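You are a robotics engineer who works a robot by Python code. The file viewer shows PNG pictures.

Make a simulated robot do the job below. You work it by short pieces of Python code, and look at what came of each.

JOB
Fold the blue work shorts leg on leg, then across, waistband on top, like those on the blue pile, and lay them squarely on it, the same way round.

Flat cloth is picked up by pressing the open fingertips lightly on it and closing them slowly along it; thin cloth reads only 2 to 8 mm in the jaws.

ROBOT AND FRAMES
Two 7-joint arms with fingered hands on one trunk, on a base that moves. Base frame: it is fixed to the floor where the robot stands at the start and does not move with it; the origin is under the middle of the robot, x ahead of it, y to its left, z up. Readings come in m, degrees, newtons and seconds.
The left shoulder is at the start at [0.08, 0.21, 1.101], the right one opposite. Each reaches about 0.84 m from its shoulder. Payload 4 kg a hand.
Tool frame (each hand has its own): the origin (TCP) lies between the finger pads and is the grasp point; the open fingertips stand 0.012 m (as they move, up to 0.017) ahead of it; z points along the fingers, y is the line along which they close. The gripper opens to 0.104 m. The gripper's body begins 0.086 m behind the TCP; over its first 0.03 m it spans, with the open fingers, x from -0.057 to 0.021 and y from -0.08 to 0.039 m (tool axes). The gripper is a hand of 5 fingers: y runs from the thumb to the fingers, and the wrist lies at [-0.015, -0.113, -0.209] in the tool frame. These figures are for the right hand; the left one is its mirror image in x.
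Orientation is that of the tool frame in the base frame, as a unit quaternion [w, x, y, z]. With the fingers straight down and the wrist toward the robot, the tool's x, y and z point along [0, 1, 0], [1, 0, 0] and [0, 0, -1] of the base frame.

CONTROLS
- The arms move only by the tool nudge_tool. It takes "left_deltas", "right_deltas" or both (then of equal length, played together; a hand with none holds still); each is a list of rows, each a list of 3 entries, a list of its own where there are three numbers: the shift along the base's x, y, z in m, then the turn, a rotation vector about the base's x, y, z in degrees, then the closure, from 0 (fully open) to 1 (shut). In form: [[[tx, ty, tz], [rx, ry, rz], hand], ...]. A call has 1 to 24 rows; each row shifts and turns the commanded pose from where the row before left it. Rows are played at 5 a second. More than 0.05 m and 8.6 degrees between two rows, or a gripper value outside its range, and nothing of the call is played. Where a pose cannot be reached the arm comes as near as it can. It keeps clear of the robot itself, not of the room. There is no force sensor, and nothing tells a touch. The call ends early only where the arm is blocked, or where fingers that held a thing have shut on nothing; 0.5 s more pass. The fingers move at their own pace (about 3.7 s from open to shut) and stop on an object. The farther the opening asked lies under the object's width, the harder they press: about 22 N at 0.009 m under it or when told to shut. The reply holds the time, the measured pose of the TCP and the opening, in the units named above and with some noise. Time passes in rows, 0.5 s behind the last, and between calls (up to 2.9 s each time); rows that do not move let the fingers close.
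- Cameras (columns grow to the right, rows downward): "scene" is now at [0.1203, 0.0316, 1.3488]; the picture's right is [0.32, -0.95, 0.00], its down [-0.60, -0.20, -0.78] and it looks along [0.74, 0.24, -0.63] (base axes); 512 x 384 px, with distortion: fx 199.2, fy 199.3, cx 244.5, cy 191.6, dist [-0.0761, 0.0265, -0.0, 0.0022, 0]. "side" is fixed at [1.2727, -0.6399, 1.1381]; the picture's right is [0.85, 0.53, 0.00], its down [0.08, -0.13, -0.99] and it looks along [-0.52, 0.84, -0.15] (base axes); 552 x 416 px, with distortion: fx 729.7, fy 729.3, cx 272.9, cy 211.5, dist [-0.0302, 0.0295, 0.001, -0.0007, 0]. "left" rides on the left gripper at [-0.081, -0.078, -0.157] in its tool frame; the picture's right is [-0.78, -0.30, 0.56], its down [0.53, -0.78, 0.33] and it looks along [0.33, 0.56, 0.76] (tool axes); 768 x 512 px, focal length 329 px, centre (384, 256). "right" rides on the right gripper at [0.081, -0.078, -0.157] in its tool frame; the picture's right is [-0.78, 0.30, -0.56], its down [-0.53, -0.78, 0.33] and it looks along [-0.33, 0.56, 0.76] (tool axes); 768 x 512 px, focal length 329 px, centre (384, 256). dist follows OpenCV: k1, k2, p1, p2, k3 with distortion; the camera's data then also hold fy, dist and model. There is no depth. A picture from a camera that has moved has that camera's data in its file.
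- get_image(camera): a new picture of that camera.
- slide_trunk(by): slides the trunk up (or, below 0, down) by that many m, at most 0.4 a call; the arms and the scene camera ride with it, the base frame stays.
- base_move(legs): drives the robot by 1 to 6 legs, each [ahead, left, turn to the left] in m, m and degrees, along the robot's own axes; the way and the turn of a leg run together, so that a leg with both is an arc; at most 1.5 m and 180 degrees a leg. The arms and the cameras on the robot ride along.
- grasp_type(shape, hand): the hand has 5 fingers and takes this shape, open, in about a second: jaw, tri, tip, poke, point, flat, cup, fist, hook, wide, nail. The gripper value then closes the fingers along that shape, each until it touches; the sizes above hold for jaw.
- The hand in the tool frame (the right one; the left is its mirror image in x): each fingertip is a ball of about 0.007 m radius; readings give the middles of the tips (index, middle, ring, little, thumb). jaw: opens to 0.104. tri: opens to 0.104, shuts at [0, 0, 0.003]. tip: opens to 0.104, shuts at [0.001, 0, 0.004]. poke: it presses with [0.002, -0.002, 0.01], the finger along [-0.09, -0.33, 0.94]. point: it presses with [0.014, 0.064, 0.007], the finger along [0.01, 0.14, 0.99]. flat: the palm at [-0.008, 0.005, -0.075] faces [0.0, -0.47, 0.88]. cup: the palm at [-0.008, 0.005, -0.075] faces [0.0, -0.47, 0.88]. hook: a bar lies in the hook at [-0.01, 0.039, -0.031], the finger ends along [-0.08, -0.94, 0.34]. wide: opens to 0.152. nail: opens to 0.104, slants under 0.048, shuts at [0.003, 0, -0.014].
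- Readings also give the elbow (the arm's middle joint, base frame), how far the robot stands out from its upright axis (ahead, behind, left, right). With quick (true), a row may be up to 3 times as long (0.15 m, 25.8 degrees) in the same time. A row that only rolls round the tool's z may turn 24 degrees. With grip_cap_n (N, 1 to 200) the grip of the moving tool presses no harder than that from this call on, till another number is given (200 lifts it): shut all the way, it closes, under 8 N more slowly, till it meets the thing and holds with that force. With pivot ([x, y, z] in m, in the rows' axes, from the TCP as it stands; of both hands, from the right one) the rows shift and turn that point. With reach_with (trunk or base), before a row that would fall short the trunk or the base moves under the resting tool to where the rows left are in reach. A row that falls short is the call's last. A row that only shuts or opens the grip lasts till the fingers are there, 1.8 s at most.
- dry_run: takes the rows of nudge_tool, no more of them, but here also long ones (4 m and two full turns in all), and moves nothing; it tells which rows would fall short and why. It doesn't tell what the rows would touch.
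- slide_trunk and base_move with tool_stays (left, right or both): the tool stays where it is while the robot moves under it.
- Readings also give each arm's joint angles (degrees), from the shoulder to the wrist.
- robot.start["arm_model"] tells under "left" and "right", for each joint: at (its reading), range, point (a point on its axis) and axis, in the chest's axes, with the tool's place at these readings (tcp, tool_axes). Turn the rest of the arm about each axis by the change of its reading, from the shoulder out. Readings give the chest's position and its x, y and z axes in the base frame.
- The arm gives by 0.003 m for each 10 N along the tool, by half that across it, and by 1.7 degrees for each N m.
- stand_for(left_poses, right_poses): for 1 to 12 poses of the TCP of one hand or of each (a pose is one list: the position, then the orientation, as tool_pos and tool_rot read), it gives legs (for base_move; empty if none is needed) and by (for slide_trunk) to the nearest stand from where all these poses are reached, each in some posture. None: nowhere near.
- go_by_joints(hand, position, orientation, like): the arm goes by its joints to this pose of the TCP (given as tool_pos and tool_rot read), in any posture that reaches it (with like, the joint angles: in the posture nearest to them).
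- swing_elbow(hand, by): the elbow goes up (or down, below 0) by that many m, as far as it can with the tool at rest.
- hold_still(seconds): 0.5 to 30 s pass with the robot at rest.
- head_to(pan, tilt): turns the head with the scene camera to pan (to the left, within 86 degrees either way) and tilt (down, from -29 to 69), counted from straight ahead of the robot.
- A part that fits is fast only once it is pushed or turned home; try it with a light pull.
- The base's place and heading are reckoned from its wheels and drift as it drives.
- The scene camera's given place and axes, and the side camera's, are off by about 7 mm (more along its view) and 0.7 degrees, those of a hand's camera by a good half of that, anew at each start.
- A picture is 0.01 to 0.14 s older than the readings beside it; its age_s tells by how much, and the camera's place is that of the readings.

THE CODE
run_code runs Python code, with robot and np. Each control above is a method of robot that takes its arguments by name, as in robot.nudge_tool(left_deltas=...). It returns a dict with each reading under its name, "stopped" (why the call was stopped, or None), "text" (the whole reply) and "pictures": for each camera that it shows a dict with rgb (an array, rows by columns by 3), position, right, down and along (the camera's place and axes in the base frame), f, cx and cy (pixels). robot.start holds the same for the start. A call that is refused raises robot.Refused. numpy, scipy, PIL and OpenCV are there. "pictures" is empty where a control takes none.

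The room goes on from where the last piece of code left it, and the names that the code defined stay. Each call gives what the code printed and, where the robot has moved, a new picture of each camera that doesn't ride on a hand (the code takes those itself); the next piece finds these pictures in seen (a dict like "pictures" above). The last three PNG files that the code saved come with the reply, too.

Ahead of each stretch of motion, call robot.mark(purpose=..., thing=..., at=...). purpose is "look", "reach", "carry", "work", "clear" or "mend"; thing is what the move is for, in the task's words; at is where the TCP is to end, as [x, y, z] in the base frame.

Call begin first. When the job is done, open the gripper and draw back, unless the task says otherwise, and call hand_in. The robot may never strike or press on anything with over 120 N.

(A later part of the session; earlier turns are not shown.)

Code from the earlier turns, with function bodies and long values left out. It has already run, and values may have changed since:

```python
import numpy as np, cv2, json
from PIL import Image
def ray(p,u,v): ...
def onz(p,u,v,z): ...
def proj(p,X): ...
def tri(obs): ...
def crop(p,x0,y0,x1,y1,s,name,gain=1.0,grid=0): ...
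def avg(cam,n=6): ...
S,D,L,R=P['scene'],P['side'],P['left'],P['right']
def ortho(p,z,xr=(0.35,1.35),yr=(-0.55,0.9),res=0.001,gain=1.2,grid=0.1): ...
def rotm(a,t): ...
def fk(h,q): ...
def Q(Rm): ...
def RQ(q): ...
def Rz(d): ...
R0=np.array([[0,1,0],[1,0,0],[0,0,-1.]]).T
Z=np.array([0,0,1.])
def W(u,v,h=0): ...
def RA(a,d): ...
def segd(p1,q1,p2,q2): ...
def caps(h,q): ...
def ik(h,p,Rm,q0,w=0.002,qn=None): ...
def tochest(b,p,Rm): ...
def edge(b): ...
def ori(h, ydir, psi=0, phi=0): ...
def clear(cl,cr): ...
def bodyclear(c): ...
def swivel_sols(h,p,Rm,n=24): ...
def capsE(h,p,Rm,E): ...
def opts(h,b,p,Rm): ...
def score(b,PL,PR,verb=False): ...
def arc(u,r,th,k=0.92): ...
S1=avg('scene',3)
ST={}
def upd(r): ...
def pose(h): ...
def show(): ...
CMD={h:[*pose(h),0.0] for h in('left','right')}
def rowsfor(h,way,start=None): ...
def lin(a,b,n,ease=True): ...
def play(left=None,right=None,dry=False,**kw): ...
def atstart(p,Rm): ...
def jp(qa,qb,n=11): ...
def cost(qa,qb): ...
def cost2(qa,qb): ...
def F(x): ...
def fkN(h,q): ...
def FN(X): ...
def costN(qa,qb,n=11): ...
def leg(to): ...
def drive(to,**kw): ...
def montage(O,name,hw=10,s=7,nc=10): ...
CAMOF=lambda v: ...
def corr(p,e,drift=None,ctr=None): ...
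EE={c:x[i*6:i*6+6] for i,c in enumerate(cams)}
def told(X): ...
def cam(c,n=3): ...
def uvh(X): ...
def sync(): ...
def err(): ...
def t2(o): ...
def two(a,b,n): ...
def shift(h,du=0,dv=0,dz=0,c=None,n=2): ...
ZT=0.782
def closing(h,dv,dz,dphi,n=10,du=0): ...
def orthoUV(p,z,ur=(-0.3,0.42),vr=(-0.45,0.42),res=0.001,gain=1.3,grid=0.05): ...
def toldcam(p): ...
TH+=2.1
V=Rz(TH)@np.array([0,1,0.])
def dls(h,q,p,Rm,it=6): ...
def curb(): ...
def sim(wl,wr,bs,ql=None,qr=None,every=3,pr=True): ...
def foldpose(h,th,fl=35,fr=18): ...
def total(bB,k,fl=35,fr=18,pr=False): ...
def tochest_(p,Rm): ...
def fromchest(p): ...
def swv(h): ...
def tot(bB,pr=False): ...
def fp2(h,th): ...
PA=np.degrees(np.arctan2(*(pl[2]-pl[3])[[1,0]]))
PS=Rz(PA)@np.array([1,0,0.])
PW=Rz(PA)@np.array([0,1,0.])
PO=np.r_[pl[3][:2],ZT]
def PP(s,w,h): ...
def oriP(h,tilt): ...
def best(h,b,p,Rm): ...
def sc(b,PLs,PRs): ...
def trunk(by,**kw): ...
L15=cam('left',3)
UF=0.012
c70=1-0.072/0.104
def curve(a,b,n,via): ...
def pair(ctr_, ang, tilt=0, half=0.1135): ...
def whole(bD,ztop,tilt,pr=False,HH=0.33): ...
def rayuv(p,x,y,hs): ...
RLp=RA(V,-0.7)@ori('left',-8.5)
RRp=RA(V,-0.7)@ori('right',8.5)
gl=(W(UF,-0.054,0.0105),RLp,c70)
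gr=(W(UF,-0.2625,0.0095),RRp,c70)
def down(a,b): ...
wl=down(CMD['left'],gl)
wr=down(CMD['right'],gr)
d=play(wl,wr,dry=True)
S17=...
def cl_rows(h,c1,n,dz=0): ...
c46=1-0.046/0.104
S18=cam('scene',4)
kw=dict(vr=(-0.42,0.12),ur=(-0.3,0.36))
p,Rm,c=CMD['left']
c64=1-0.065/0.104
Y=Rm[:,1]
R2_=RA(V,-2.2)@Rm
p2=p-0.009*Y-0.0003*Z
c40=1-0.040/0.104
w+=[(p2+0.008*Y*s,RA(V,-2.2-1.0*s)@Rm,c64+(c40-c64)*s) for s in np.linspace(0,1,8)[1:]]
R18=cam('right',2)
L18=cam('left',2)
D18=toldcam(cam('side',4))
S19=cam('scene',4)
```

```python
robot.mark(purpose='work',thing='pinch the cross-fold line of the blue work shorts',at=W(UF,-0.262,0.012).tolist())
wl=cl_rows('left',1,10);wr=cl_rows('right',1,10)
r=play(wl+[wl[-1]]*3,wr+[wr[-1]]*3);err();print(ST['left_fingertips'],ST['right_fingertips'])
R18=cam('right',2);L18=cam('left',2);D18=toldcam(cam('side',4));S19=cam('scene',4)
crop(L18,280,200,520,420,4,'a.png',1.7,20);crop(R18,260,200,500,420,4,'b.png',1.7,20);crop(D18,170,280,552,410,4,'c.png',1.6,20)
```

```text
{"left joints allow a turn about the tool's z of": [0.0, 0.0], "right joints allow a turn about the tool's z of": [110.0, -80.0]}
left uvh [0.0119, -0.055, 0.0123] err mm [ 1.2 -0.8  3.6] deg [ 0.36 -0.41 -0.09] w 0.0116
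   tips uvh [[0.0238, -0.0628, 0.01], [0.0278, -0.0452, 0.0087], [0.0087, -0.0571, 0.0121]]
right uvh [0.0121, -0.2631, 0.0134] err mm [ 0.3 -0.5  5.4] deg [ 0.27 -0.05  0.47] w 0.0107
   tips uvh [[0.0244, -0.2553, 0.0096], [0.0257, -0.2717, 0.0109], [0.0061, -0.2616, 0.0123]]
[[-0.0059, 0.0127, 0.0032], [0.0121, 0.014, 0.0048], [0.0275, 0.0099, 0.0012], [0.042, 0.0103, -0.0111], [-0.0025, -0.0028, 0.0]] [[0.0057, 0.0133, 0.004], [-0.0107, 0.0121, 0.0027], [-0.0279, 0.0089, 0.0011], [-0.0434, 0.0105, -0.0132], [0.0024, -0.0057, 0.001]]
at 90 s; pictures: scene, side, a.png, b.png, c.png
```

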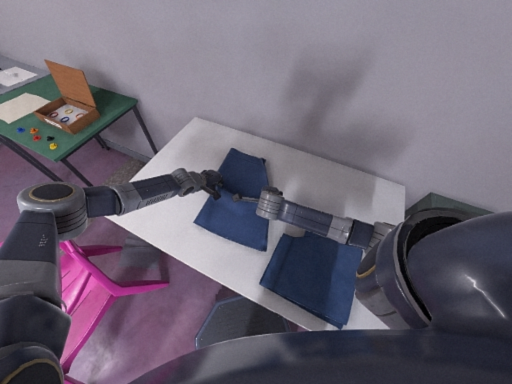

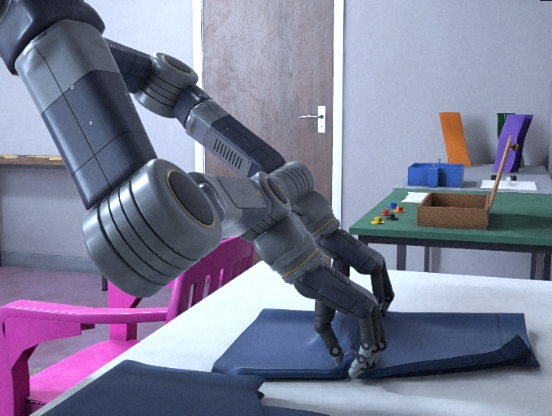

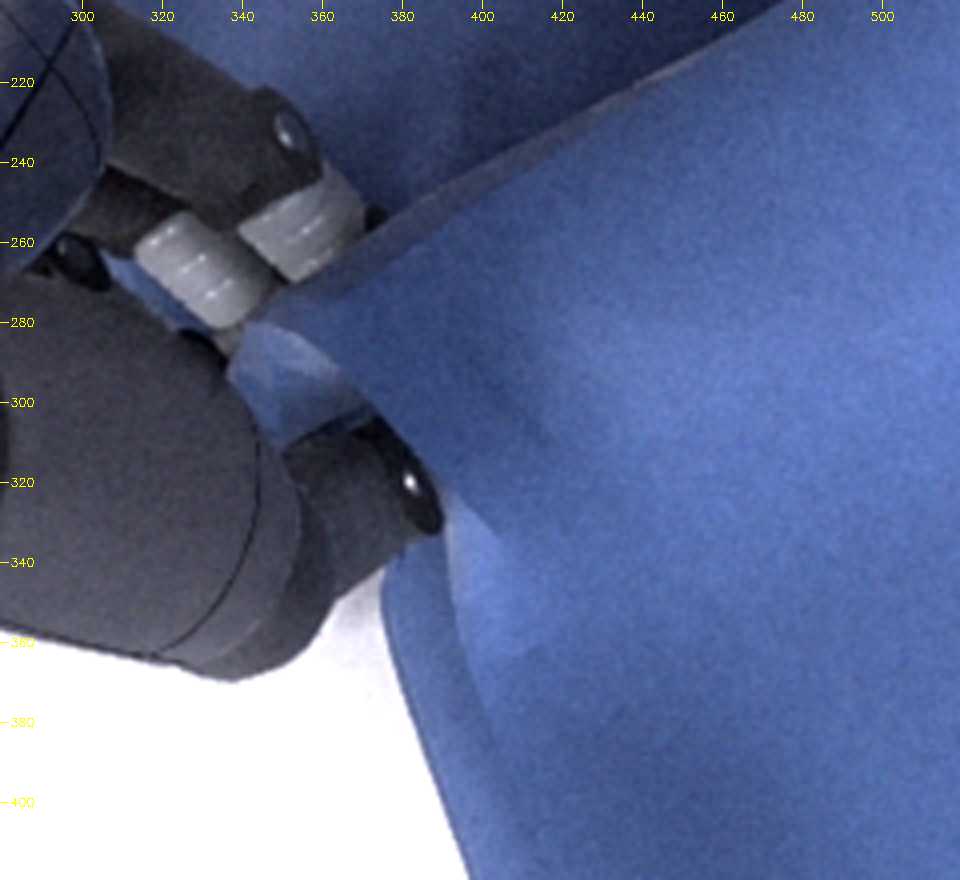

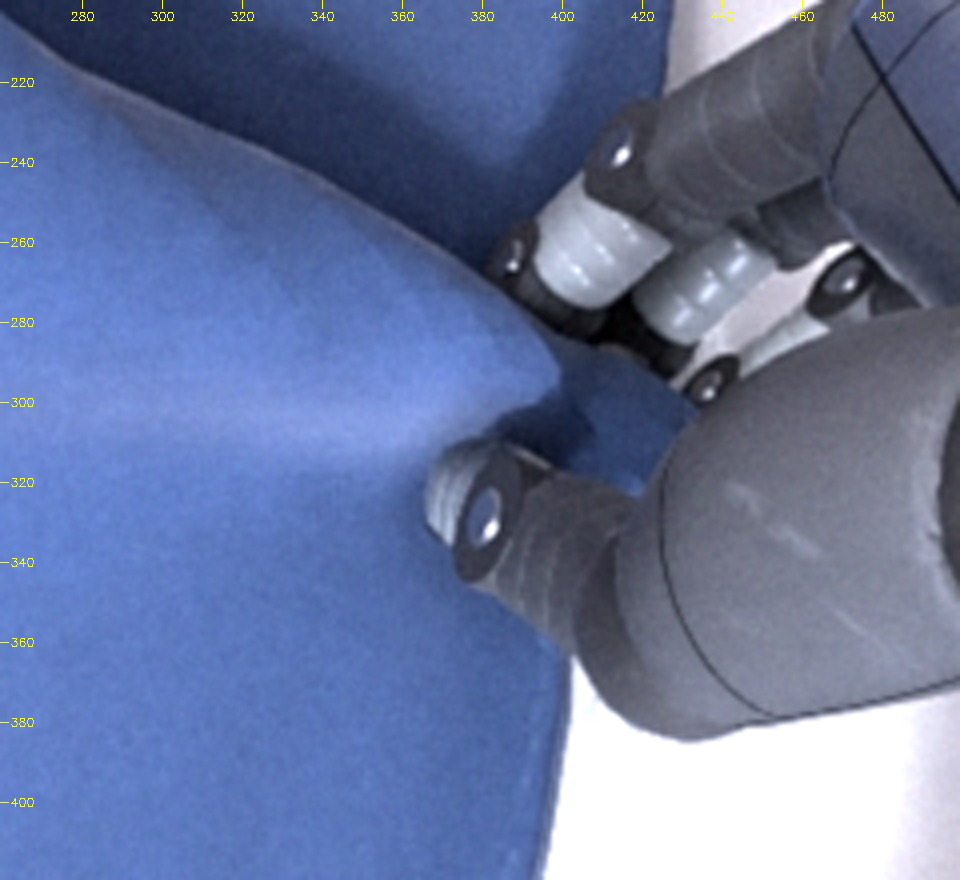

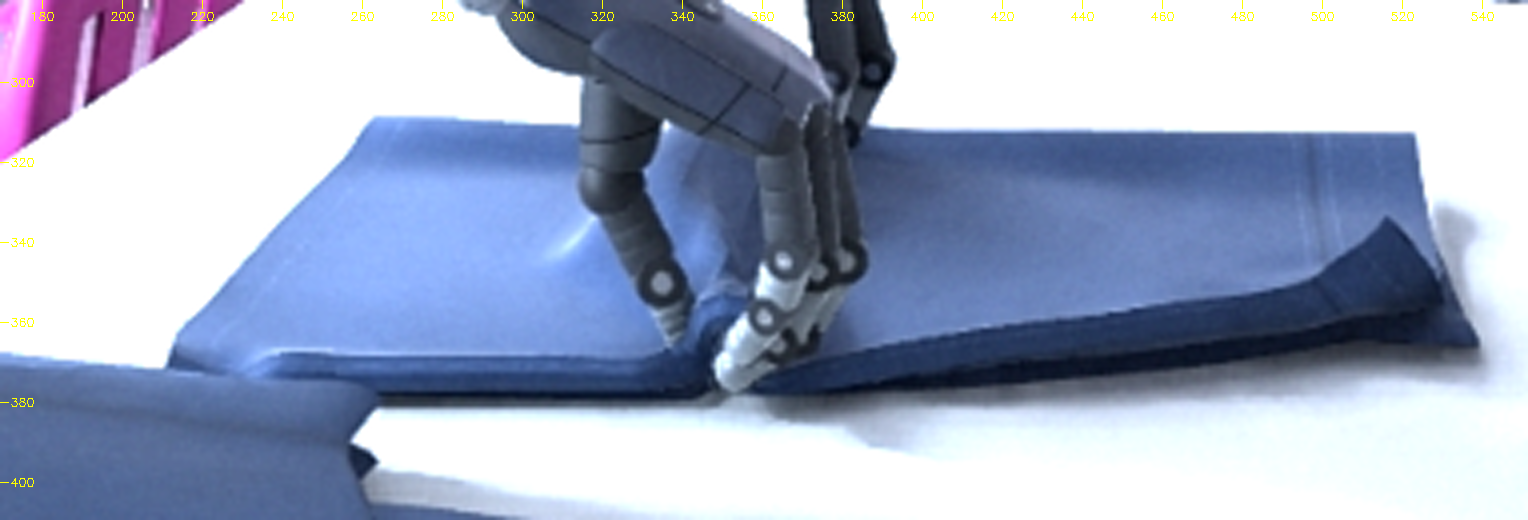

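```python
robot.mark(purpose='work',thing='fold the blue work shorts across by lifting the fold line',at=W(UF,-0.263,0.31).tolist())
RL1=ori('left',-8.5);RR1=ori('right',8.5)
hs=[0.016,0.024,0.036,0.052,0.07,0.09,0.11,0.126,0.137,0.142]
def upto(h,b):
    a=CMD[h];o=lin(a,b,len(hs),False);return [(np.r_[p[:2],ZT+z],Rm,1.0) for (p,Rm,c),z in zip(o,hs)]
r=play(upto('left',(W(UF,-0.053,0),RL1,1)),upto('right',(W(UF,-0.264,0),RR1,1)));err()
R20=cam('right',2);L20=cam('left',2);D20=toldcam(cam('side',4))
Image.fromarray(np.clip(np.hstack([L20['rgb'],R20['rgb']])*1.4,0,255).astype(np.uint8)).save('a.png');crop(D20,200,200,552,410,4,'c.png',1.6,20)
```

```text
{"left joints allow a turn about the tool's z of": [0.0, 0.0], "right joints allow a turn about the tool's z of": [30.0, -240.0]}
left uvh [0.0119, -0.0529, 0.1418] err mm [-0.1  0.  -0.2] deg [ 0.39  0.12 -0.03] w 0.0068
   tips uvh [[0.0252, -0.0602, 0.1379], [0.0253, -0.0434, 0.1382], [0.0081, -0.0538, 0.141]]
right uvh [0.0117, -0.2651, 0.1432] err mm [ 0.1 -1.1  1.2] deg [-0.06 -0.1   0.37] w 0.0059
   tips uvh [[0.0236, -0.257, 0.1396], [0.0242, -0.2738, 0.1395], [0.0057, -0.2632, 0.1411]]
at 93 s; pictures: scene, side, a.png, c.png
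```

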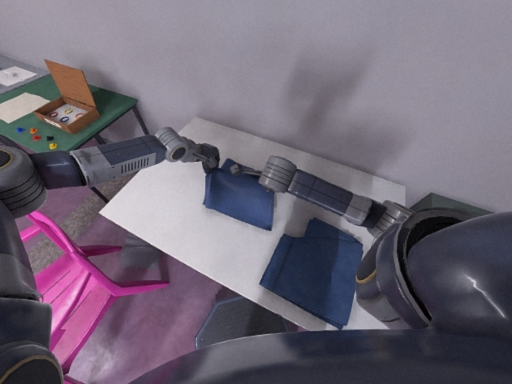

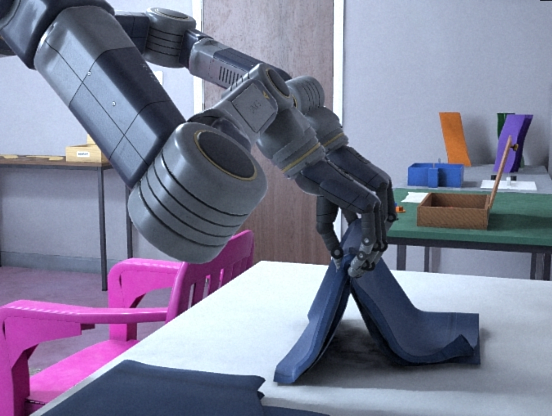

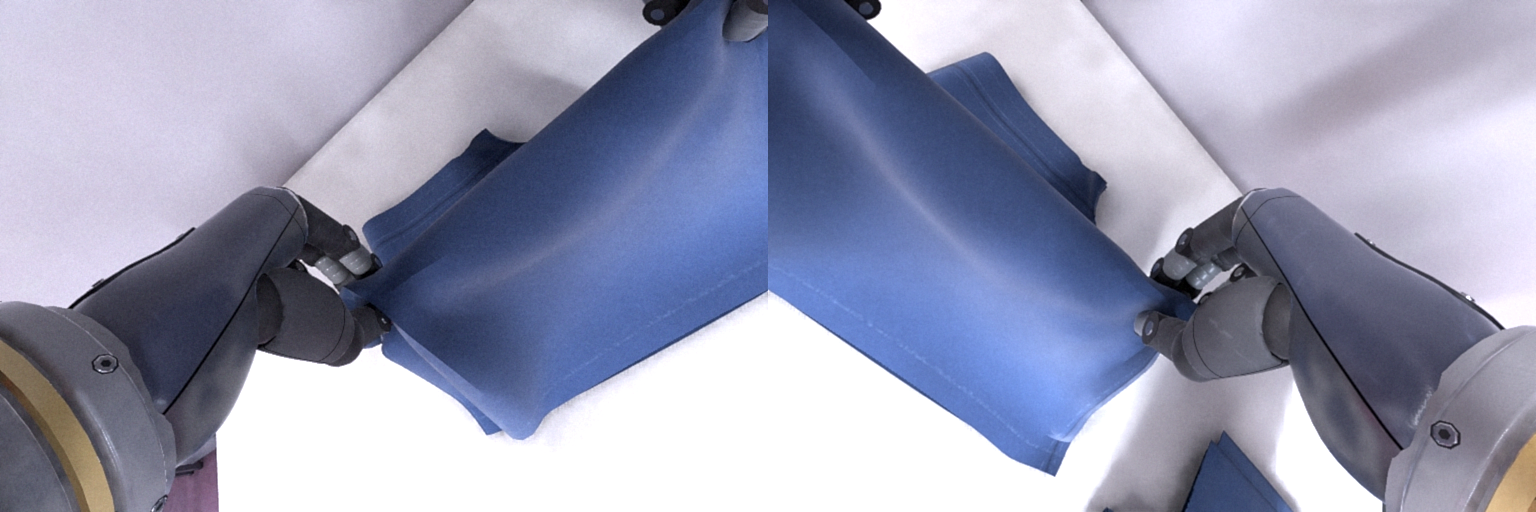

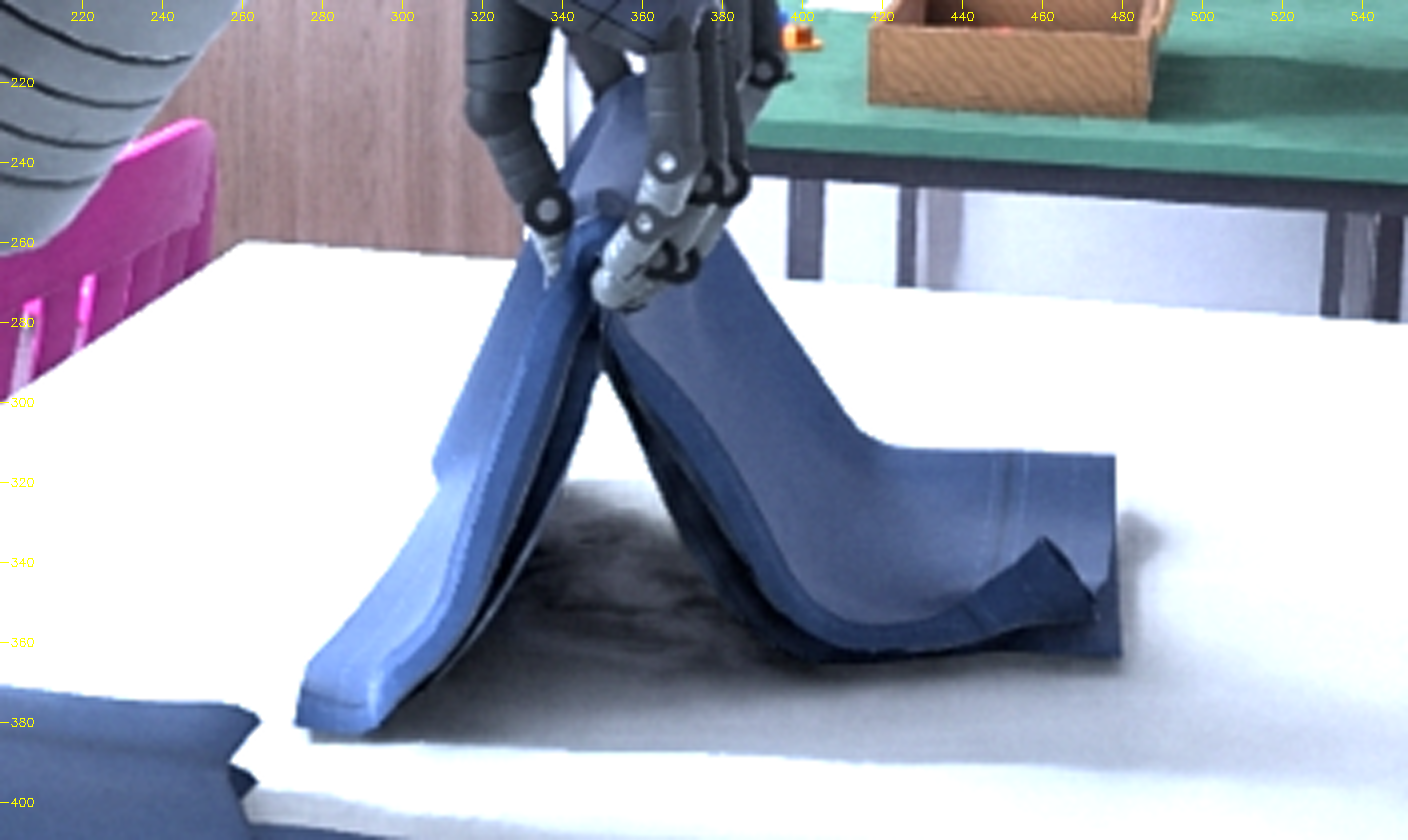

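```python
r=trunk(0.17);err();show()
R21=cam('right',2);L21=cam('left',2);D21=toldcam(cam('side',4));S21=cam('scene',4)
Image.fromarray(np.clip(np.hstack([L21['rgb'],R21['rgb']])*1.3,0,255).astype(np.uint8)).save('a.png');crop(D21,260,60,460,400,3,'c.png',1.5,20)
```

```text
left uvh [0.0126, -0.0531, 0.3109] err mm [ 0.6  0.1 -1.3] deg [ 0.39  0.12 -0.03] w 0.0068
   tips uvh [[0.0259, -0.0603, 0.307], [0.026, -0.0435, 0.3073], [0.0088, -0.0539, 0.3101]]
right uvh [0.0132, -0.2652, 0.3115] err mm [ 1.5 -0.7 -0.7] deg [-0.1   0.06  0.37] w 0.0059
   tips uvh [[0.0251, -0.2571, 0.3079], [0.0257, -0.2739, 0.3078], [0.0071, -0.2633, 0.3094]]
left [0.8016, 0.3912, 1.0929] w 0.0068 q [14.0, 87.3, -111.6, 69.7, 81.9, -33.0, 20.0] elb [0.406, 0.392, 1.414]
   tips tool [[-0.0052, 0.0142, 0.0039], [0.0114, 0.0118, 0.0037], [0.0277, 0.0061, 0.0006], [-0.0014, -0.0037, 0.0008]]  z [1.089, 1.0893, 1.0925, 1.1053, 1.0921]
right [0.8777, 0.1932, 1.0935] w 0.0059 q [55.0, 50.0, -93.2, 112.8, 14.7, -94.5, 75.7] elb [0.902, -0.145, 1.229]
   tips tool [[0.0062, 0.013, 0.0036], [-0.0105, 0.011, 0.0037], [-0.0281, 0.0052, -0.0002], [0.0028, -0.0057, 0.0021]]  z [1.0899, 1.0898, 1.0937, 1.1069, 1.0914]
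base [0.4507, -0.0772, 56.2] chest [0.4557, -0.0762, 1.4211] t 95.4
at 97 s; pictures: scene, side, a.png, c.png
```

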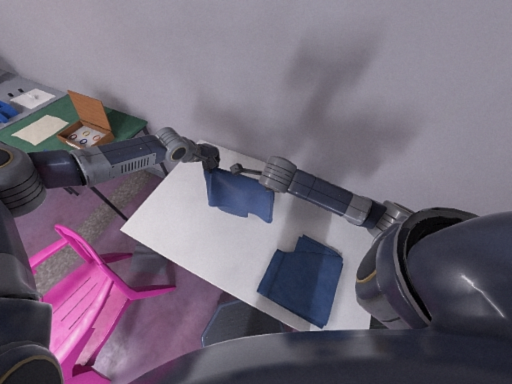

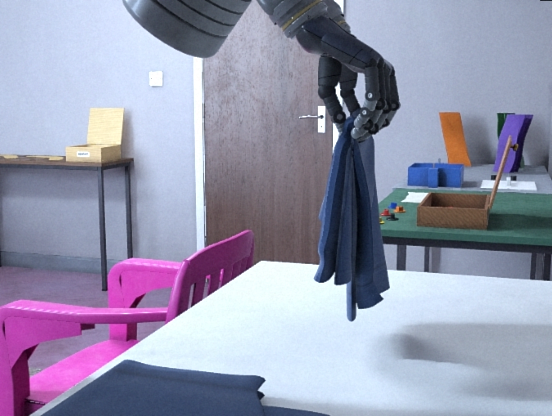

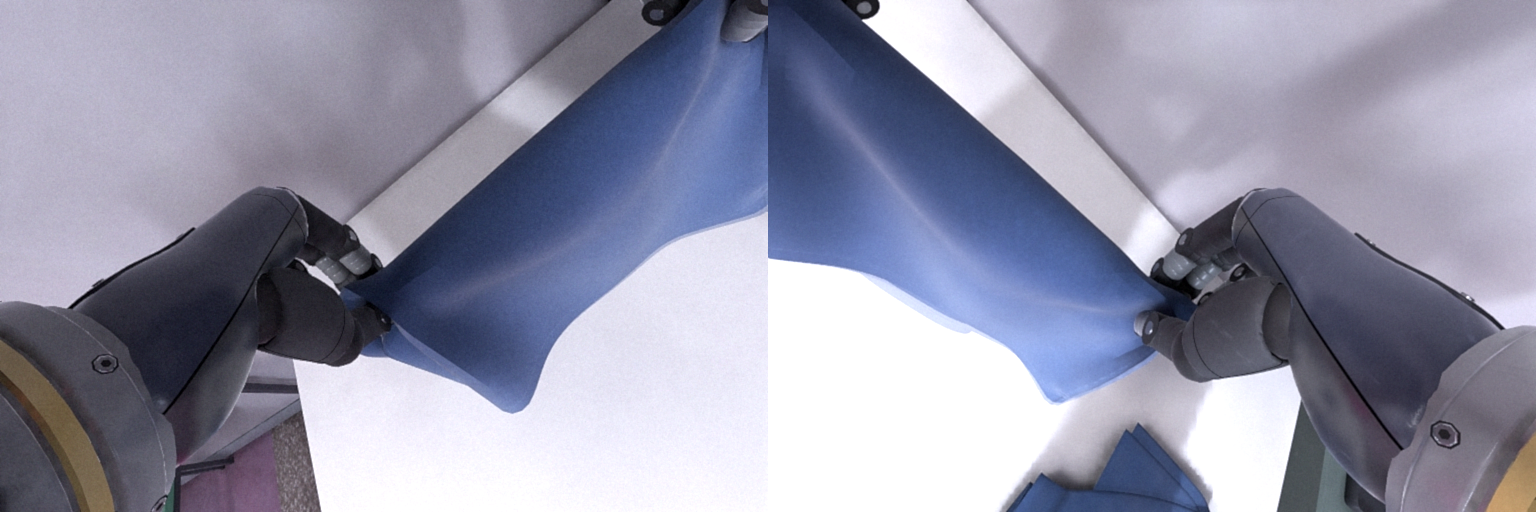

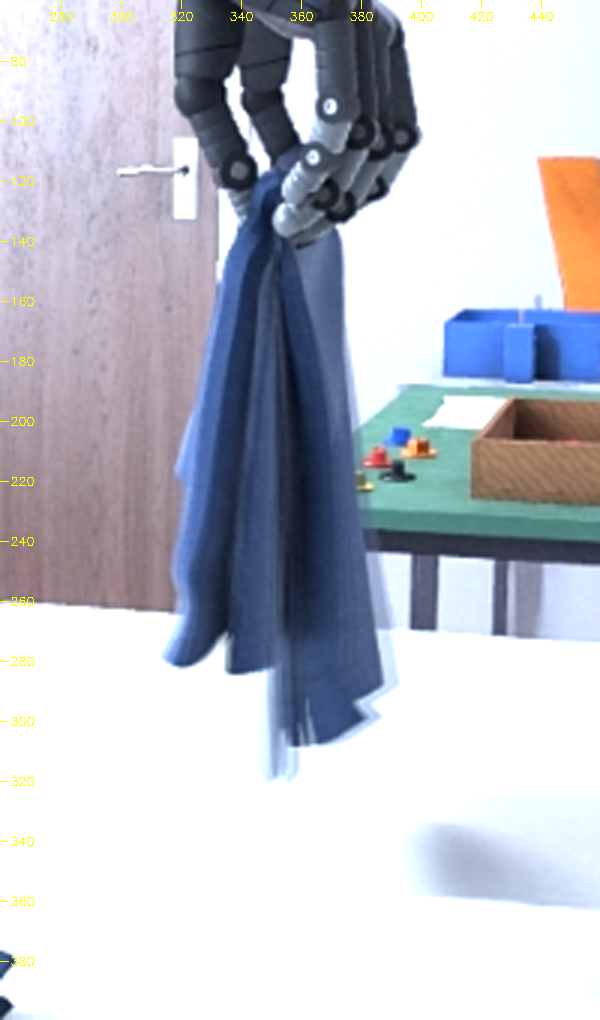

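```python
sync();HALF=0.1055
def pair(ctr_,ang,tilt=0,c=1.0):
    s_=Rz(ang-90)@np.array([1,0,0.]);Rt=RA(s_,tilt)
    return (ctr_-HALF*s_,Rt@Rz(ang-8.5)@R0,c),(ctr_+HALF*s_,Rt@Rz(ang+8.5)@R0,c)
LAY=np.array([(0.32,0.225),(0.285,0.21),(0.25,0.192),(0.215,0.177),(0.18,0.168),(0.15,0.159),(0.12,0.143),(0.09,0.118),(0.065,0.088),(0.045,0.058),(0.028,0.036),(0.02,0.026)])
cA=(CMD['left'][0]+CMD['right'][0])/2
def whole(bD,dz,tilt,pr=False):
    b1=np.array(curb());bD=np.array([*bD[:3],b1[3]])
    c1=np.r_[bD[:2],0]+Rz(bD[2]-b1[2])@(cA-np.r_[b1[:2],0]);a1=TH+bD[2]-b1[2];cB=PP(0.14,0.35,0.31)
    A=[];B=[];bs=[]
    for s in np.linspace(0,1,7)[1:]:
        l,r_=pair(c1+(cB-c1)*s,a1+(PA+90-a1)*s);A.append(l);B.append(r_);bs.append(bD)
    bE=bD-np.array([0,0,0,dz])
    for w_,h_ in LAY[[0,2,4,6,7,8,9,11]]:
        l,r_=pair(PP(0.14,w_,h_+0.024),PA+90,tilt*np.clip((0.2-h_)/0.17,0,1));A.append(l);B.append(r_);bs.append(bE)
    return sim(A,B,bs,None,None,1,pr)[2]
for dz in (0,0.05):
  res=[]
  for hd in (56,65,75,85):
    for bx in (0.48,0.52,0.56,0.60):
      for by in (-0.42,-0.47,-0.52,-0.57,-0.62):
        if np.hypot(bx-0.81,by+0.25)<0.35 or np.hypot(bx-0.89,by+0.47)<0.34: continue
        m=whole([bx,by,hd],dz,28);res.append((m[1] if m[3]<0.001 and m[0]>0.005 else -1,hd,bx,by,m))
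  res.sort(key=lambda a:-a[0]);print(dz)
  for r_ in res[:6]:print(r_[1:])
  b=res[0];whole([b[2],b[3],b[1]],dz,28,True)
```

```text
0
(56, 0.48, -0.42, array([0.014, 0.   , 1.155, 0.24 ]))
(56, 0.48, -0.47, array([0.014, 0.   , 1.123, 1.465]))
(56, 0.48, -0.52, array([-0.019,  0.   ,  1.121,  1.289]))
(56, 0.48, -0.57, array([-0.001,  0.   ,  1.121,  1.347]))
(56, 0.48, -0.62, array([0.014, 0.   , 1.138, 1.337]))
(56, 0.52, -0.47, array([0.014, 0.   , 1.123, 1.207]))
0 [  18.   91. -118.   77.   69.  -33.   47.] [ 50.  54. -90. 105.  22. -83.  65.] clear 0.014 elbz 1.44 1.24 err 0.000 0.000
1 [  22.   93. -119.   83.   57.  -39.   69.] [ 45.  58. -87.  96.  30. -71.  52.] clear 0.014 elbz 1.45 1.26 err 0.000 0.000
2 [  24.   93. -119.   87.   52.  -49.   84.] [ 37.  63. -85.  83.  42. -60.  36.] clear 0.014 elbz 1.45 1.28 err 0.000 0.000
3 [  25.   92. -118.   89.   50.  -58.   95.] [ 27.  67. -83.  68.  58. -52.  15.] clear 0.014 elbz 1.44 1.30 err 0.000 0.000
4 [  24.   91. -117.   89.   52.  -67.  105.] [ 14.  71. -78.  46.  76. -49. -14.] clear 0.014 elbz 1.44 1.32 err 0.000 0.000
5 [  23.   90. -116.   85.   55.  -76.  114.] [-11.  78. -65.   2.  96. -54. -57.] clear 0.014 elbz 1.43 1.35 err 0.000 0.019
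6 [  18.   82. -120.   83.   49.  -75.  121.] [ -3.  70. -67.  12.  94. -49. -55.] clear 0.014 elbz 1.39 1.31 err 0.000 0.000
7 [   9.   76. -122.   83.   45.  -81.  132.] [ 17.  60. -76.  40.  87. -45. -46.] clear 0.014 elbz 1.36 1.27 err 0.000 0.000
8 [  -4.   70. -121.   80.   43.  -89.  141.] [ 35.  52. -80.  56.  84. -43. -50.] clear 0.014 elbz 1.33 1.23 err 0.000 0.000
9 [ -17.   64. -119.   72.   43.  -95.  146.] [ 50.  43. -83.  62.  85. -43. -62.] clear 0.014 elbz 1.30 1.20 err 0.000 0.000
10 [ -27.   59. -118.   61.   43.  -96.  148.] [ 57.  37. -82.  61.  91. -44. -77.] clear 0.014 elbz 1.28 1.18 err 0.000 0.000
11 [ -40.   54. -115.   46.   44.  -96.  148.] [ 61.  32. -79.  54.  99. -47. -95.] clear 0.014 elbz 1.25 1.16 err 0.000 0.000
12 [ -58.   48. -110.   24.   47.  -92.  144.] [  60.   29.  -72.   44.  108.  -52. -113.] clear 0.014 elbz 1.23 1.16 err 0.000 0.000
13 [ -39.   28.  -82.   42.   21. -109.  133.] [  54.   29.  -65.   28.  118.  -60. -130.] clear 0.014 elbz 1.15 1.15 err 0.240 0.000
0.05
(65, 0.52, -0.47, array([0.014, 1.908, 1.097, 0.   ]))
(56, 0.48, -0.42, array([0.014, 0.   , 1.104, 0.019]))
(56, 0.48, -0.47, array([-0.014,  0.   ,  1.078,  1.465]))
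(56, 0.48, -0.52, array([0.014, 0.   , 1.122, 1.274]))
(56, 0.48, -0.57, array([-0.015,  0.   ,  1.087,  1.347]))
(56, 0.48, -0.62, array([0.014, 0.   , 1.071, 1.392]))
0 [  17.   90. -116.   74.   72.  -33.   42.] [ 51.  54. -90. 105.  21. -83.  65.] clear 0.014 elbz 1.43 1.24 err 0.000 0.000
1 [  19.   92. -118.   78.   62.  -38.   61.] [ 45.  58. -87.  95.  30. -72.  53.] clear 0.014 elbz 1.44 1.26 err 0.000 0.000
2 [  21.   92. -118.   80.   56.  -45.   75.] [ 39.  63. -84.  82.  41. -61.  38.] clear 0.014 elbz 1.44 1.28 err 0.000 0.000
3 [  21.   91. -117.   80.   54.  -53.   86.] [ 30.  67. -82.  67.  55. -53.  18.] clear 0.014 elbz 1.44 1.30 err 0.000 0.000
4 [  19.   91. -117.   79.   55.  -60.   95.] [ 17.  71. -77.  46.  73. -49.  -9.] clear 0.014 elbz 1.43 1.32 err 0.000 0.000
5 [  17.   90. -116.   75.   57.  -68.  102.] [ -5.  78. -66.   4.  92. -52. -49.] clear 0.014 elbz 1.43 1.35 err 0.000 0.000
6 [  15.   89. -117.   79.   55.  -70.  108.] [  7.  72. -71.  26.  87. -51. -38.] clear 0.014 elbz 1.37 1.27 err 0.000 0.000
7 [   9.   84. -119.   84.   49.  -76.  121.] [ 25.  64. -78.  50.  81. -47. -30.] clear 0.014 elbz 1.35 1.24 err 0.000 0.000
8 [  -1.   79. -121.   85.   46.  -85.  133.] [ 43.  56. -84.  67.  76. -44. -31.] clear 0.014 elbz 1.33 1.20 err 0.000 0.000
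9 [ -13.   73. -122.   82.   44.  -93.  141.] [ 59.  48. -89.  76.  77. -42. -42.] clear 0.014 elbz 1.29 1.17 err 0.000 0.000
10 [ -22.   68. -122.   75.   43.  -96.  145.] [ 69.  42. -92.  76.  82. -40. -56.] clear 0.014 elbz 1.27 1.15 err 0.000 0.000
11 [ -31.   62. -122.   65.   42.  -98.  147.] [ 78.  35. -93.  72.  91. -40. -76.] clear 0.014 elbz 1.24 1.12 err 0.000 0.000
12 [ -42.   56. -121.   51.   42.  -98.  148.] [ 84.  29. -91.  65. 100. -44. -95.] clear 0.014 elbz 1.21 1.11 err 0.000 0.000
13 [ -57.   50. -117.   32.   44.  -96.  145.] [  86.   24.  -87.   56.  108.  -51. -113.] clear 0.014 elbz 1.18 1.10 err 0.000 0.000
at 97 s; pictures: none, as the robot has not moved
```

```python
LAY=np.array([(0.305,0.228),(0.28,0.21),(0.25,0.192),(0.215,0.177),(0.18,0.168),(0.15,0.159),(0.12,0.143),(0.09,0.118),(0.065,0.088),(0.045,0.058),(0.028,0.036),(0.02,0.026)])
def whole(bD,dz,tilt,pr=False):
    b1=np.array(curb());bD=np.array([*bD[:3],b1[3]])
    c1=np.r_[bD[:2],0]+Rz(bD[2]-b1[2])@(cA-np.r_[b1[:2],0]);a1=TH+bD[2]-b1[2];cB=PP(0.14,0.305,0.252+dz)
    A=[];B=[];bs=[]
    for s in np.linspace(0,1,7)[1:]:
        l,r_=pair(c1+(cB-c1)*s,a1+(PA+90-a1)*s);A.append(l);B.append(r_);bs.append(bD)
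    bE=bD-np.array([0,0,0,dz])
    for w_,h_ in LAY[[0,2,4,6,7,8,9,11]]:
        l,r_=pair(PP(0.14,w_,h_+0.024),PA+90,tilt*np.clip((0.2-h_)/0.17,0,1));A.append(l);B.append(r_);bs.append(bE)
    return sim(A,B,bs,None,None,1,pr)[2]
for dz,tilt in ((0.06,20),(0.10,20),(0.10,28)):
  res=[]
  for hd in (56,62,68,76):
    for bx in (0.48,0.51,0.54):
      for by in (-0.38,-0.41,-0.44,-0.47,-0.5):
        if np.hypot(bx-0.81,by+0.25)<0.335 or np.hypot(bx-0.89,by+0.47)<0.34: continue
        m=whole([bx,by,hd],dz,tilt);res.append((m[1] if m[3]<0.001 and m[0]>0.005 else -1,hd,bx,by,m))
  res.sort(key=lambda a:-a[0]);print(dz,tilt)
  for r_ in res[:7]:print(r_[1:])
  b=res[0]
  if tilt==20:whole([b[2],b[3],b[1]],dz,tilt,True)
print(onz(corr(S1,EE['S']),251,206,0),onz(L15,0,0,0)*0,onz(corr(L,EE['L']),686,149,0))
```

```text
0.06 20
(68, 0.48, -0.47, array([ 0.014, 21.608,  1.103,  0.   ]))
(68, 0.51, -0.5, array([ 0.014, 20.752,  1.099,  0.   ]))
(68, 0.54, -0.5, array([ 0.014, 19.886,  1.099,  0.   ]))
(62, 0.48, -0.44, array([ 0.014, 18.902,  1.104,  0.   ]))
(62, 0.51, -0.47, array([ 0.014, 18.463,  1.1  ,  0.   ]))
(62, 0.48, -0.41, array([ 0.014, 16.701,  1.107,  0.   ]))
(56, 0.48, -0.44, array([ 0.014, 16.237,  1.104,  0.   ]))
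0 [  15.   90. -116.   74.   71.  -34.   43.] [ 54.  54. -91. 106.  22. -82.  64.] clear 0.014 elbz 1.43 1.25 err 0.000 0.000
1 [  15.   91. -118.   77.   62.  -39.   63.] [ 52.  59. -88.  97.  31. -71.  51.] clear 0.014 elbz 1.44 1.26 err 0.000 0.000
2 [  14.   91. -117.   78.   57.  -47.   77.] [ 47.  63. -86.  86.  43. -60.  35.] clear 0.014 elbz 1.44 1.28 err 0.000 0.000
3 [  11.   91. -117.   77.   55.  -56.   89.] [ 41.  67. -84.  73.  58. -52.  15.] clear 0.014 elbz 1.44 1.30 err 0.000 0.000
4 [   8.   90. -116.   75.   56.  -64.   98.] [ 32.  70. -81.  56.  75. -50. -10.] clear 0.014 elbz 1.43 1.32 err 0.000 0.000
5 [   4.   89. -114.   70.   59.  -72.  105.] [ 19.  73. -74.  33.  90. -53. -39.] clear 0.014 elbz 1.42 1.33 err 0.000 0.000
6 [   4.   89. -114.   70.   59.  -72.  105.] [ 19.  73. -74.  33.  90. -53. -39.] clear 0.014 elbz 1.36 1.27 err 0.000 0.000
7 [  -2.   85. -117.   73.   54.  -75.  116.] [ 32.  66. -78.  49.  86. -50. -36.] clear 0.014 elbz 1.34 1.24 err 0.000 0.000
8 [ -11.   81. -118.   75.   51.  -82.  127.] [ 48.  59. -83.  64.  82. -47. -37.] clear 0.014 elbz 1.32 1.20 err 0.000 0.000
9 [ -21.   76. -119.   72.   50.  -88.  134.] [ 63.  52. -87.  72.  82. -46. -46.] clear 0.014 elbz 1.30 1.17 err 0.000 0.000
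10 [ -28.   72. -120.   67.   49.  -90.  138.] [ 71.  46. -89.  73.  84. -45. -56.] clear 0.014 elbz 1.28 1.15 err 0.000 0.000
11 [ -36.   67. -120.   58.   48.  -91.  140.] [ 78.  41. -89.  70.  89. -45. -70.] clear 0.014 elbz 1.25 1.13 err 0.000 0.000
12 [ -45.   61. -120.   47.   48.  -90.  141.] [ 82.  35. -88.  65.  95. -47. -85.] clear 0.014 elbz 1.23 1.12 err 0.000 0.000
13 [ -58.   55. -117.   30.   49.  -88.  139.] [  85.   31.  -86.   58.  101.  -50. -100.] clear 0.014 elbz 1.20 1.10 err 0.000 0.000
0.1 20
(68, 0.51, -0.5, array([ 0.014, 20.287,  1.065,  0.   ]))
(62, 0.48, -0.47, array([ 0.014, 18.496,  1.067,  0.   ]))
(68, 0.48, -0.5, array([ 0.014, 17.353,  1.067,  0.   ]))
(68, 0.48, -0.47, array([ 0.014, 16.601,  1.068,  0.   ]))
(62, 0.48, -0.44, array([ 0.014, 16.326,  1.069,  0.   ]))
(68, 0.54, -0.5, array([ 0.014, 15.837,  1.067,  0.   ]))
(62, 0.51, -0.47, array([ 0.014, 15.645,  1.065,  0.   ]))
0 [  16.   91. -115.   74.   73.  -34.   41.] [ 52.  55. -89. 106.  22. -84.  64.] clear 0.014 elbz 1.43 1.25 err 0.000 0.000
1 [  17.   93. -117.   77.   65.  -39.   59.] [ 49.  60. -86.  97.  32. -73.  51.] clear 0.014 elbz 1.45 1.27 err 0.000 0.000
2 [  17.   94. -116.   79.   60.  -47.   73.] [ 43.  64. -83.  86.  43. -64.  36.] clear 0.014 elbz 1.45 1.29 err 0.000 0.000
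3 [  16.   95. -116.   79.   59.  -55.   84.] [ 36.  69. -80.  72.  57. -57.  17.] clear 0.014 elbz 1.46 1.31 err 0.000 0.000
4 [  13.   95. -115.   77.   61.  -63.   93.] [ 26.  72. -76.  54.  72. -54.  -7.] clear 0.014 elbz 1.46 1.33 err 0.000 0.000
5 [  10.   95. -114.   73.   63.  -71.  100.] [ 12.  77. -69.  27.  87. -56. -36.] clear 0.014 elbz 1.46 1.35 err 0.000 0.000
6 [  10.   95. -114.   73.   63.  -71.  100.] [ 12.  77. -69.  27.  87. -56. -36.] clear 0.014 elbz 1.36 1.25 err 0.000 0.000
7 [   5.   92. -117.   79.   58.  -74.  112.] [ 26.  69. -74.  48.  82. -53. -30.] clear 0.014 elbz 1.34 1.21 err 0.000 0.000
8 [  -3.   88. -119.   83.   54.  -81.  125.] [ 42.  62. -79.  66.  77. -51. -28.] clear 0.014 elbz 1.32 1.18 err 0.000 0.000
9 [ -12.   83. -121.   83.   52.  -88.  134.] [ 57.  54. -83.  76.  76. -49. -34.] clear 0.014 elbz 1.30 1.14 err 0.000 0.000
10 [ -19.   79. -122.   79.   51.  -91.  139.] [ 66.  48. -86.  79.  77. -46. -43.] clear 0.014 elbz 1.28 1.12 err 0.000 0.000
11 [ -27.   74. -124.   73.   49.  -93.  142.] [ 74.  42. -88.  78.  81. -44. -55.] clear 0.014 elbz 1.25 1.10 err 0.000 0.000
12 [ -34.   68. -124.   64.   48.  -94.  145.] [ 80.  37. -90.  75.  87. -44. -70.] clear 0.014 elbz 1.22 1.08 err 0.000 0.000
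13 [ -43.   62. -124.   53.   48.  -94.  145.] [ 87.  31. -90.  69.  93. -46. -86.] clear 0.014 elbz 1.19 1.06 err 0.000 0.000
0.1 28
(68, 0.48, -0.5, array([ 0.014, 17.353,  1.056,  0.   ]))
(68, 0.51, -0.5, array([ 0.014, 16.93 ,  1.052,  0.   ]))
(68, 0.48, -0.47, array([ 0.014, 15.11 ,  1.057,  0.   ]))
(62, 0.48, -0.47, array([ 0.014, 14.827,  1.056,  0.   ]))
(62, 0.48, -0.44, array([ 0.014, 12.815,  1.058,  0.   ]))
(62, 0.51, -0.47, array([ 0.014, 11.695,  1.053,  0.   ]))
(62, 0.48, -0.41, array([ 0.014, 11.067,  1.061,  0.   ]))
[ 0.831 -0.267  0.   ] [-0.  0.  0.] [ 0.821 -0.256  0.   ]
at 97 s; pictures: none, as the robot has not moved
```

```python
kwp=dict(xr=(0.55,1.1),yr=(-0.45,0.2),res=0.0008,gain=1.5,grid=0.05)
S21o=ortho(S21,0.806,**kwp)
robot.mark(purpose='carry',thing='folded blue work shorts',at=PP(0.246,0.02,0.05).tolist())
print(whole([0.505,-0.485,67],0.08,24))
r=drive([0.505,-0.485,67]);err();show()
S22=cam('scene',4);L22=cam('left',1);R22=cam('right',1)
Image.fromarray(np.hstack([S21o,ortho(S22,0.806,**kwp)])).save('b.png')
Image.fromarray(np.clip(np.hstack([L22['rgb'],R22['rgb']])*1.2,0,255).astype(np.uint8)).save('a.png')
```

```text
[ 0.014 19.085  1.077  0.   ]
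leg [-0.33338763491300694, -0.24208269989910142, 10.799999999999997]
left uvh [-0.1538, -0.3654, 0.3127] err mm [-3.8 -0.1  1.8] deg [ 0.08  0.06 -0.03] w 0.0068
   tips uvh [[-0.1393, -0.3699, 0.3087], [-0.1425, -0.3534, 0.3091], [-0.1574, -0.367, 0.3119]]
right uvh [-0.1123, -0.5739, 0.3133] err mm [-3.9 -0.7  1.8] deg [ 0.1   0.22 -0.13] w 0.0059
   tips uvh [[-0.1022, -0.5636, 0.3097], [-0.0984, -0.58, 0.3095], [-0.1186, -0.5732, 0.3112]]
left [0.7574, 0.0401, 1.0947] w 0.0068 q [14.2, 87.4, -111.7, 70.0, 81.7, -33.0, 20.2] elb [0.369, -0.033, 1.415]
   tips tool [[-0.0052, 0.0142, 0.0039], [0.0114, 0.0118, 0.0037], [0.0277, 0.0061, 0.0006], [-0.0014, -0.0037, 0.0008]]  z [1.0907, 1.0911, 1.0943, 1.1072, 1.0939]
right [0.8704, -0.1399, 1.0953] w 0.0059 q [55.2, 50.0, -92.9, 113.1, 15.1, -94.5, 75.6] elb [0.96, -0.465, 1.229]
   tips tool [[0.0062, 0.013, 0.0036], [-0.0105, 0.011, 0.0037], [-0.0281, 0.0052, -0.0002], [0.0028, -0.0057, 0.0021]]  z [1.0917, 1.0915, 1.0954, 1.1086, 1.0932]
base [0.508, -0.4874, 67.4] chest [0.5085, -0.4855, 1.4211] t 100.6
at 102 s; pictures: scene, side, b.png, a.png
```

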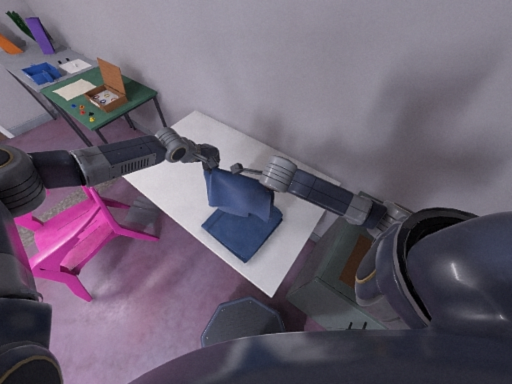

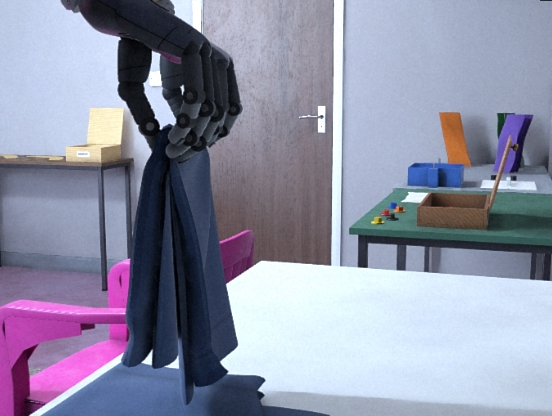

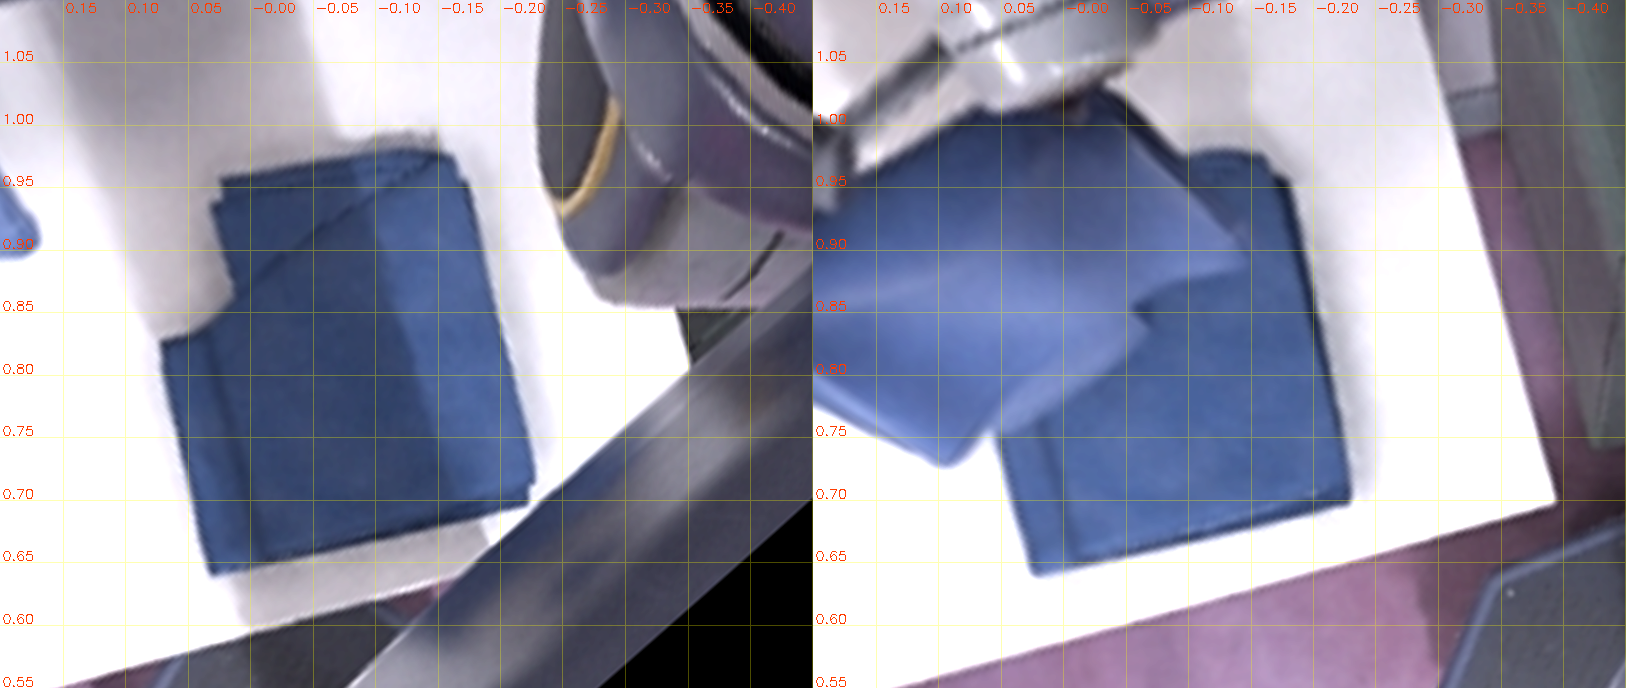

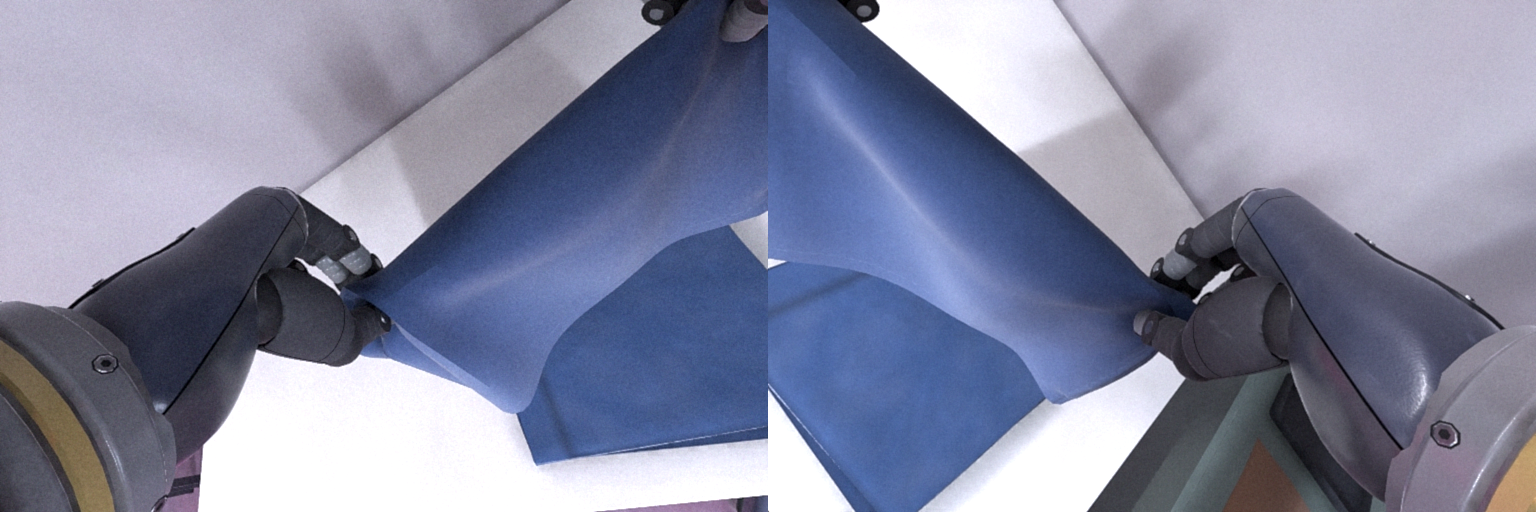

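```python
def swh(X): d=np.array(X)-PO;return np.array([d@PS,d@PW,d[2]])
Image.fromarray(np.hstack([ortho(L22,0.806,**kwp),ortho(R22,0.806,**kwp)])).save('b.png')
print(swh(onz(L22,536,464,0.806)),swh(onz(L22,518,412,0.806)),swh(onz(L22,760,428,0.806)))
print(swh(onz(R22,1045-768,400,0.806)),swh(onz(R22,920-768,510,0.806)))
```

```text
[-0.011  0.26   0.024] [0.042 0.262 0.024] [-0.001  0.068  0.024]
[ 0.168 -0.006  0.024] [ 0.023 -0.009  0.024]
at 102 s; pictures: b.png
```

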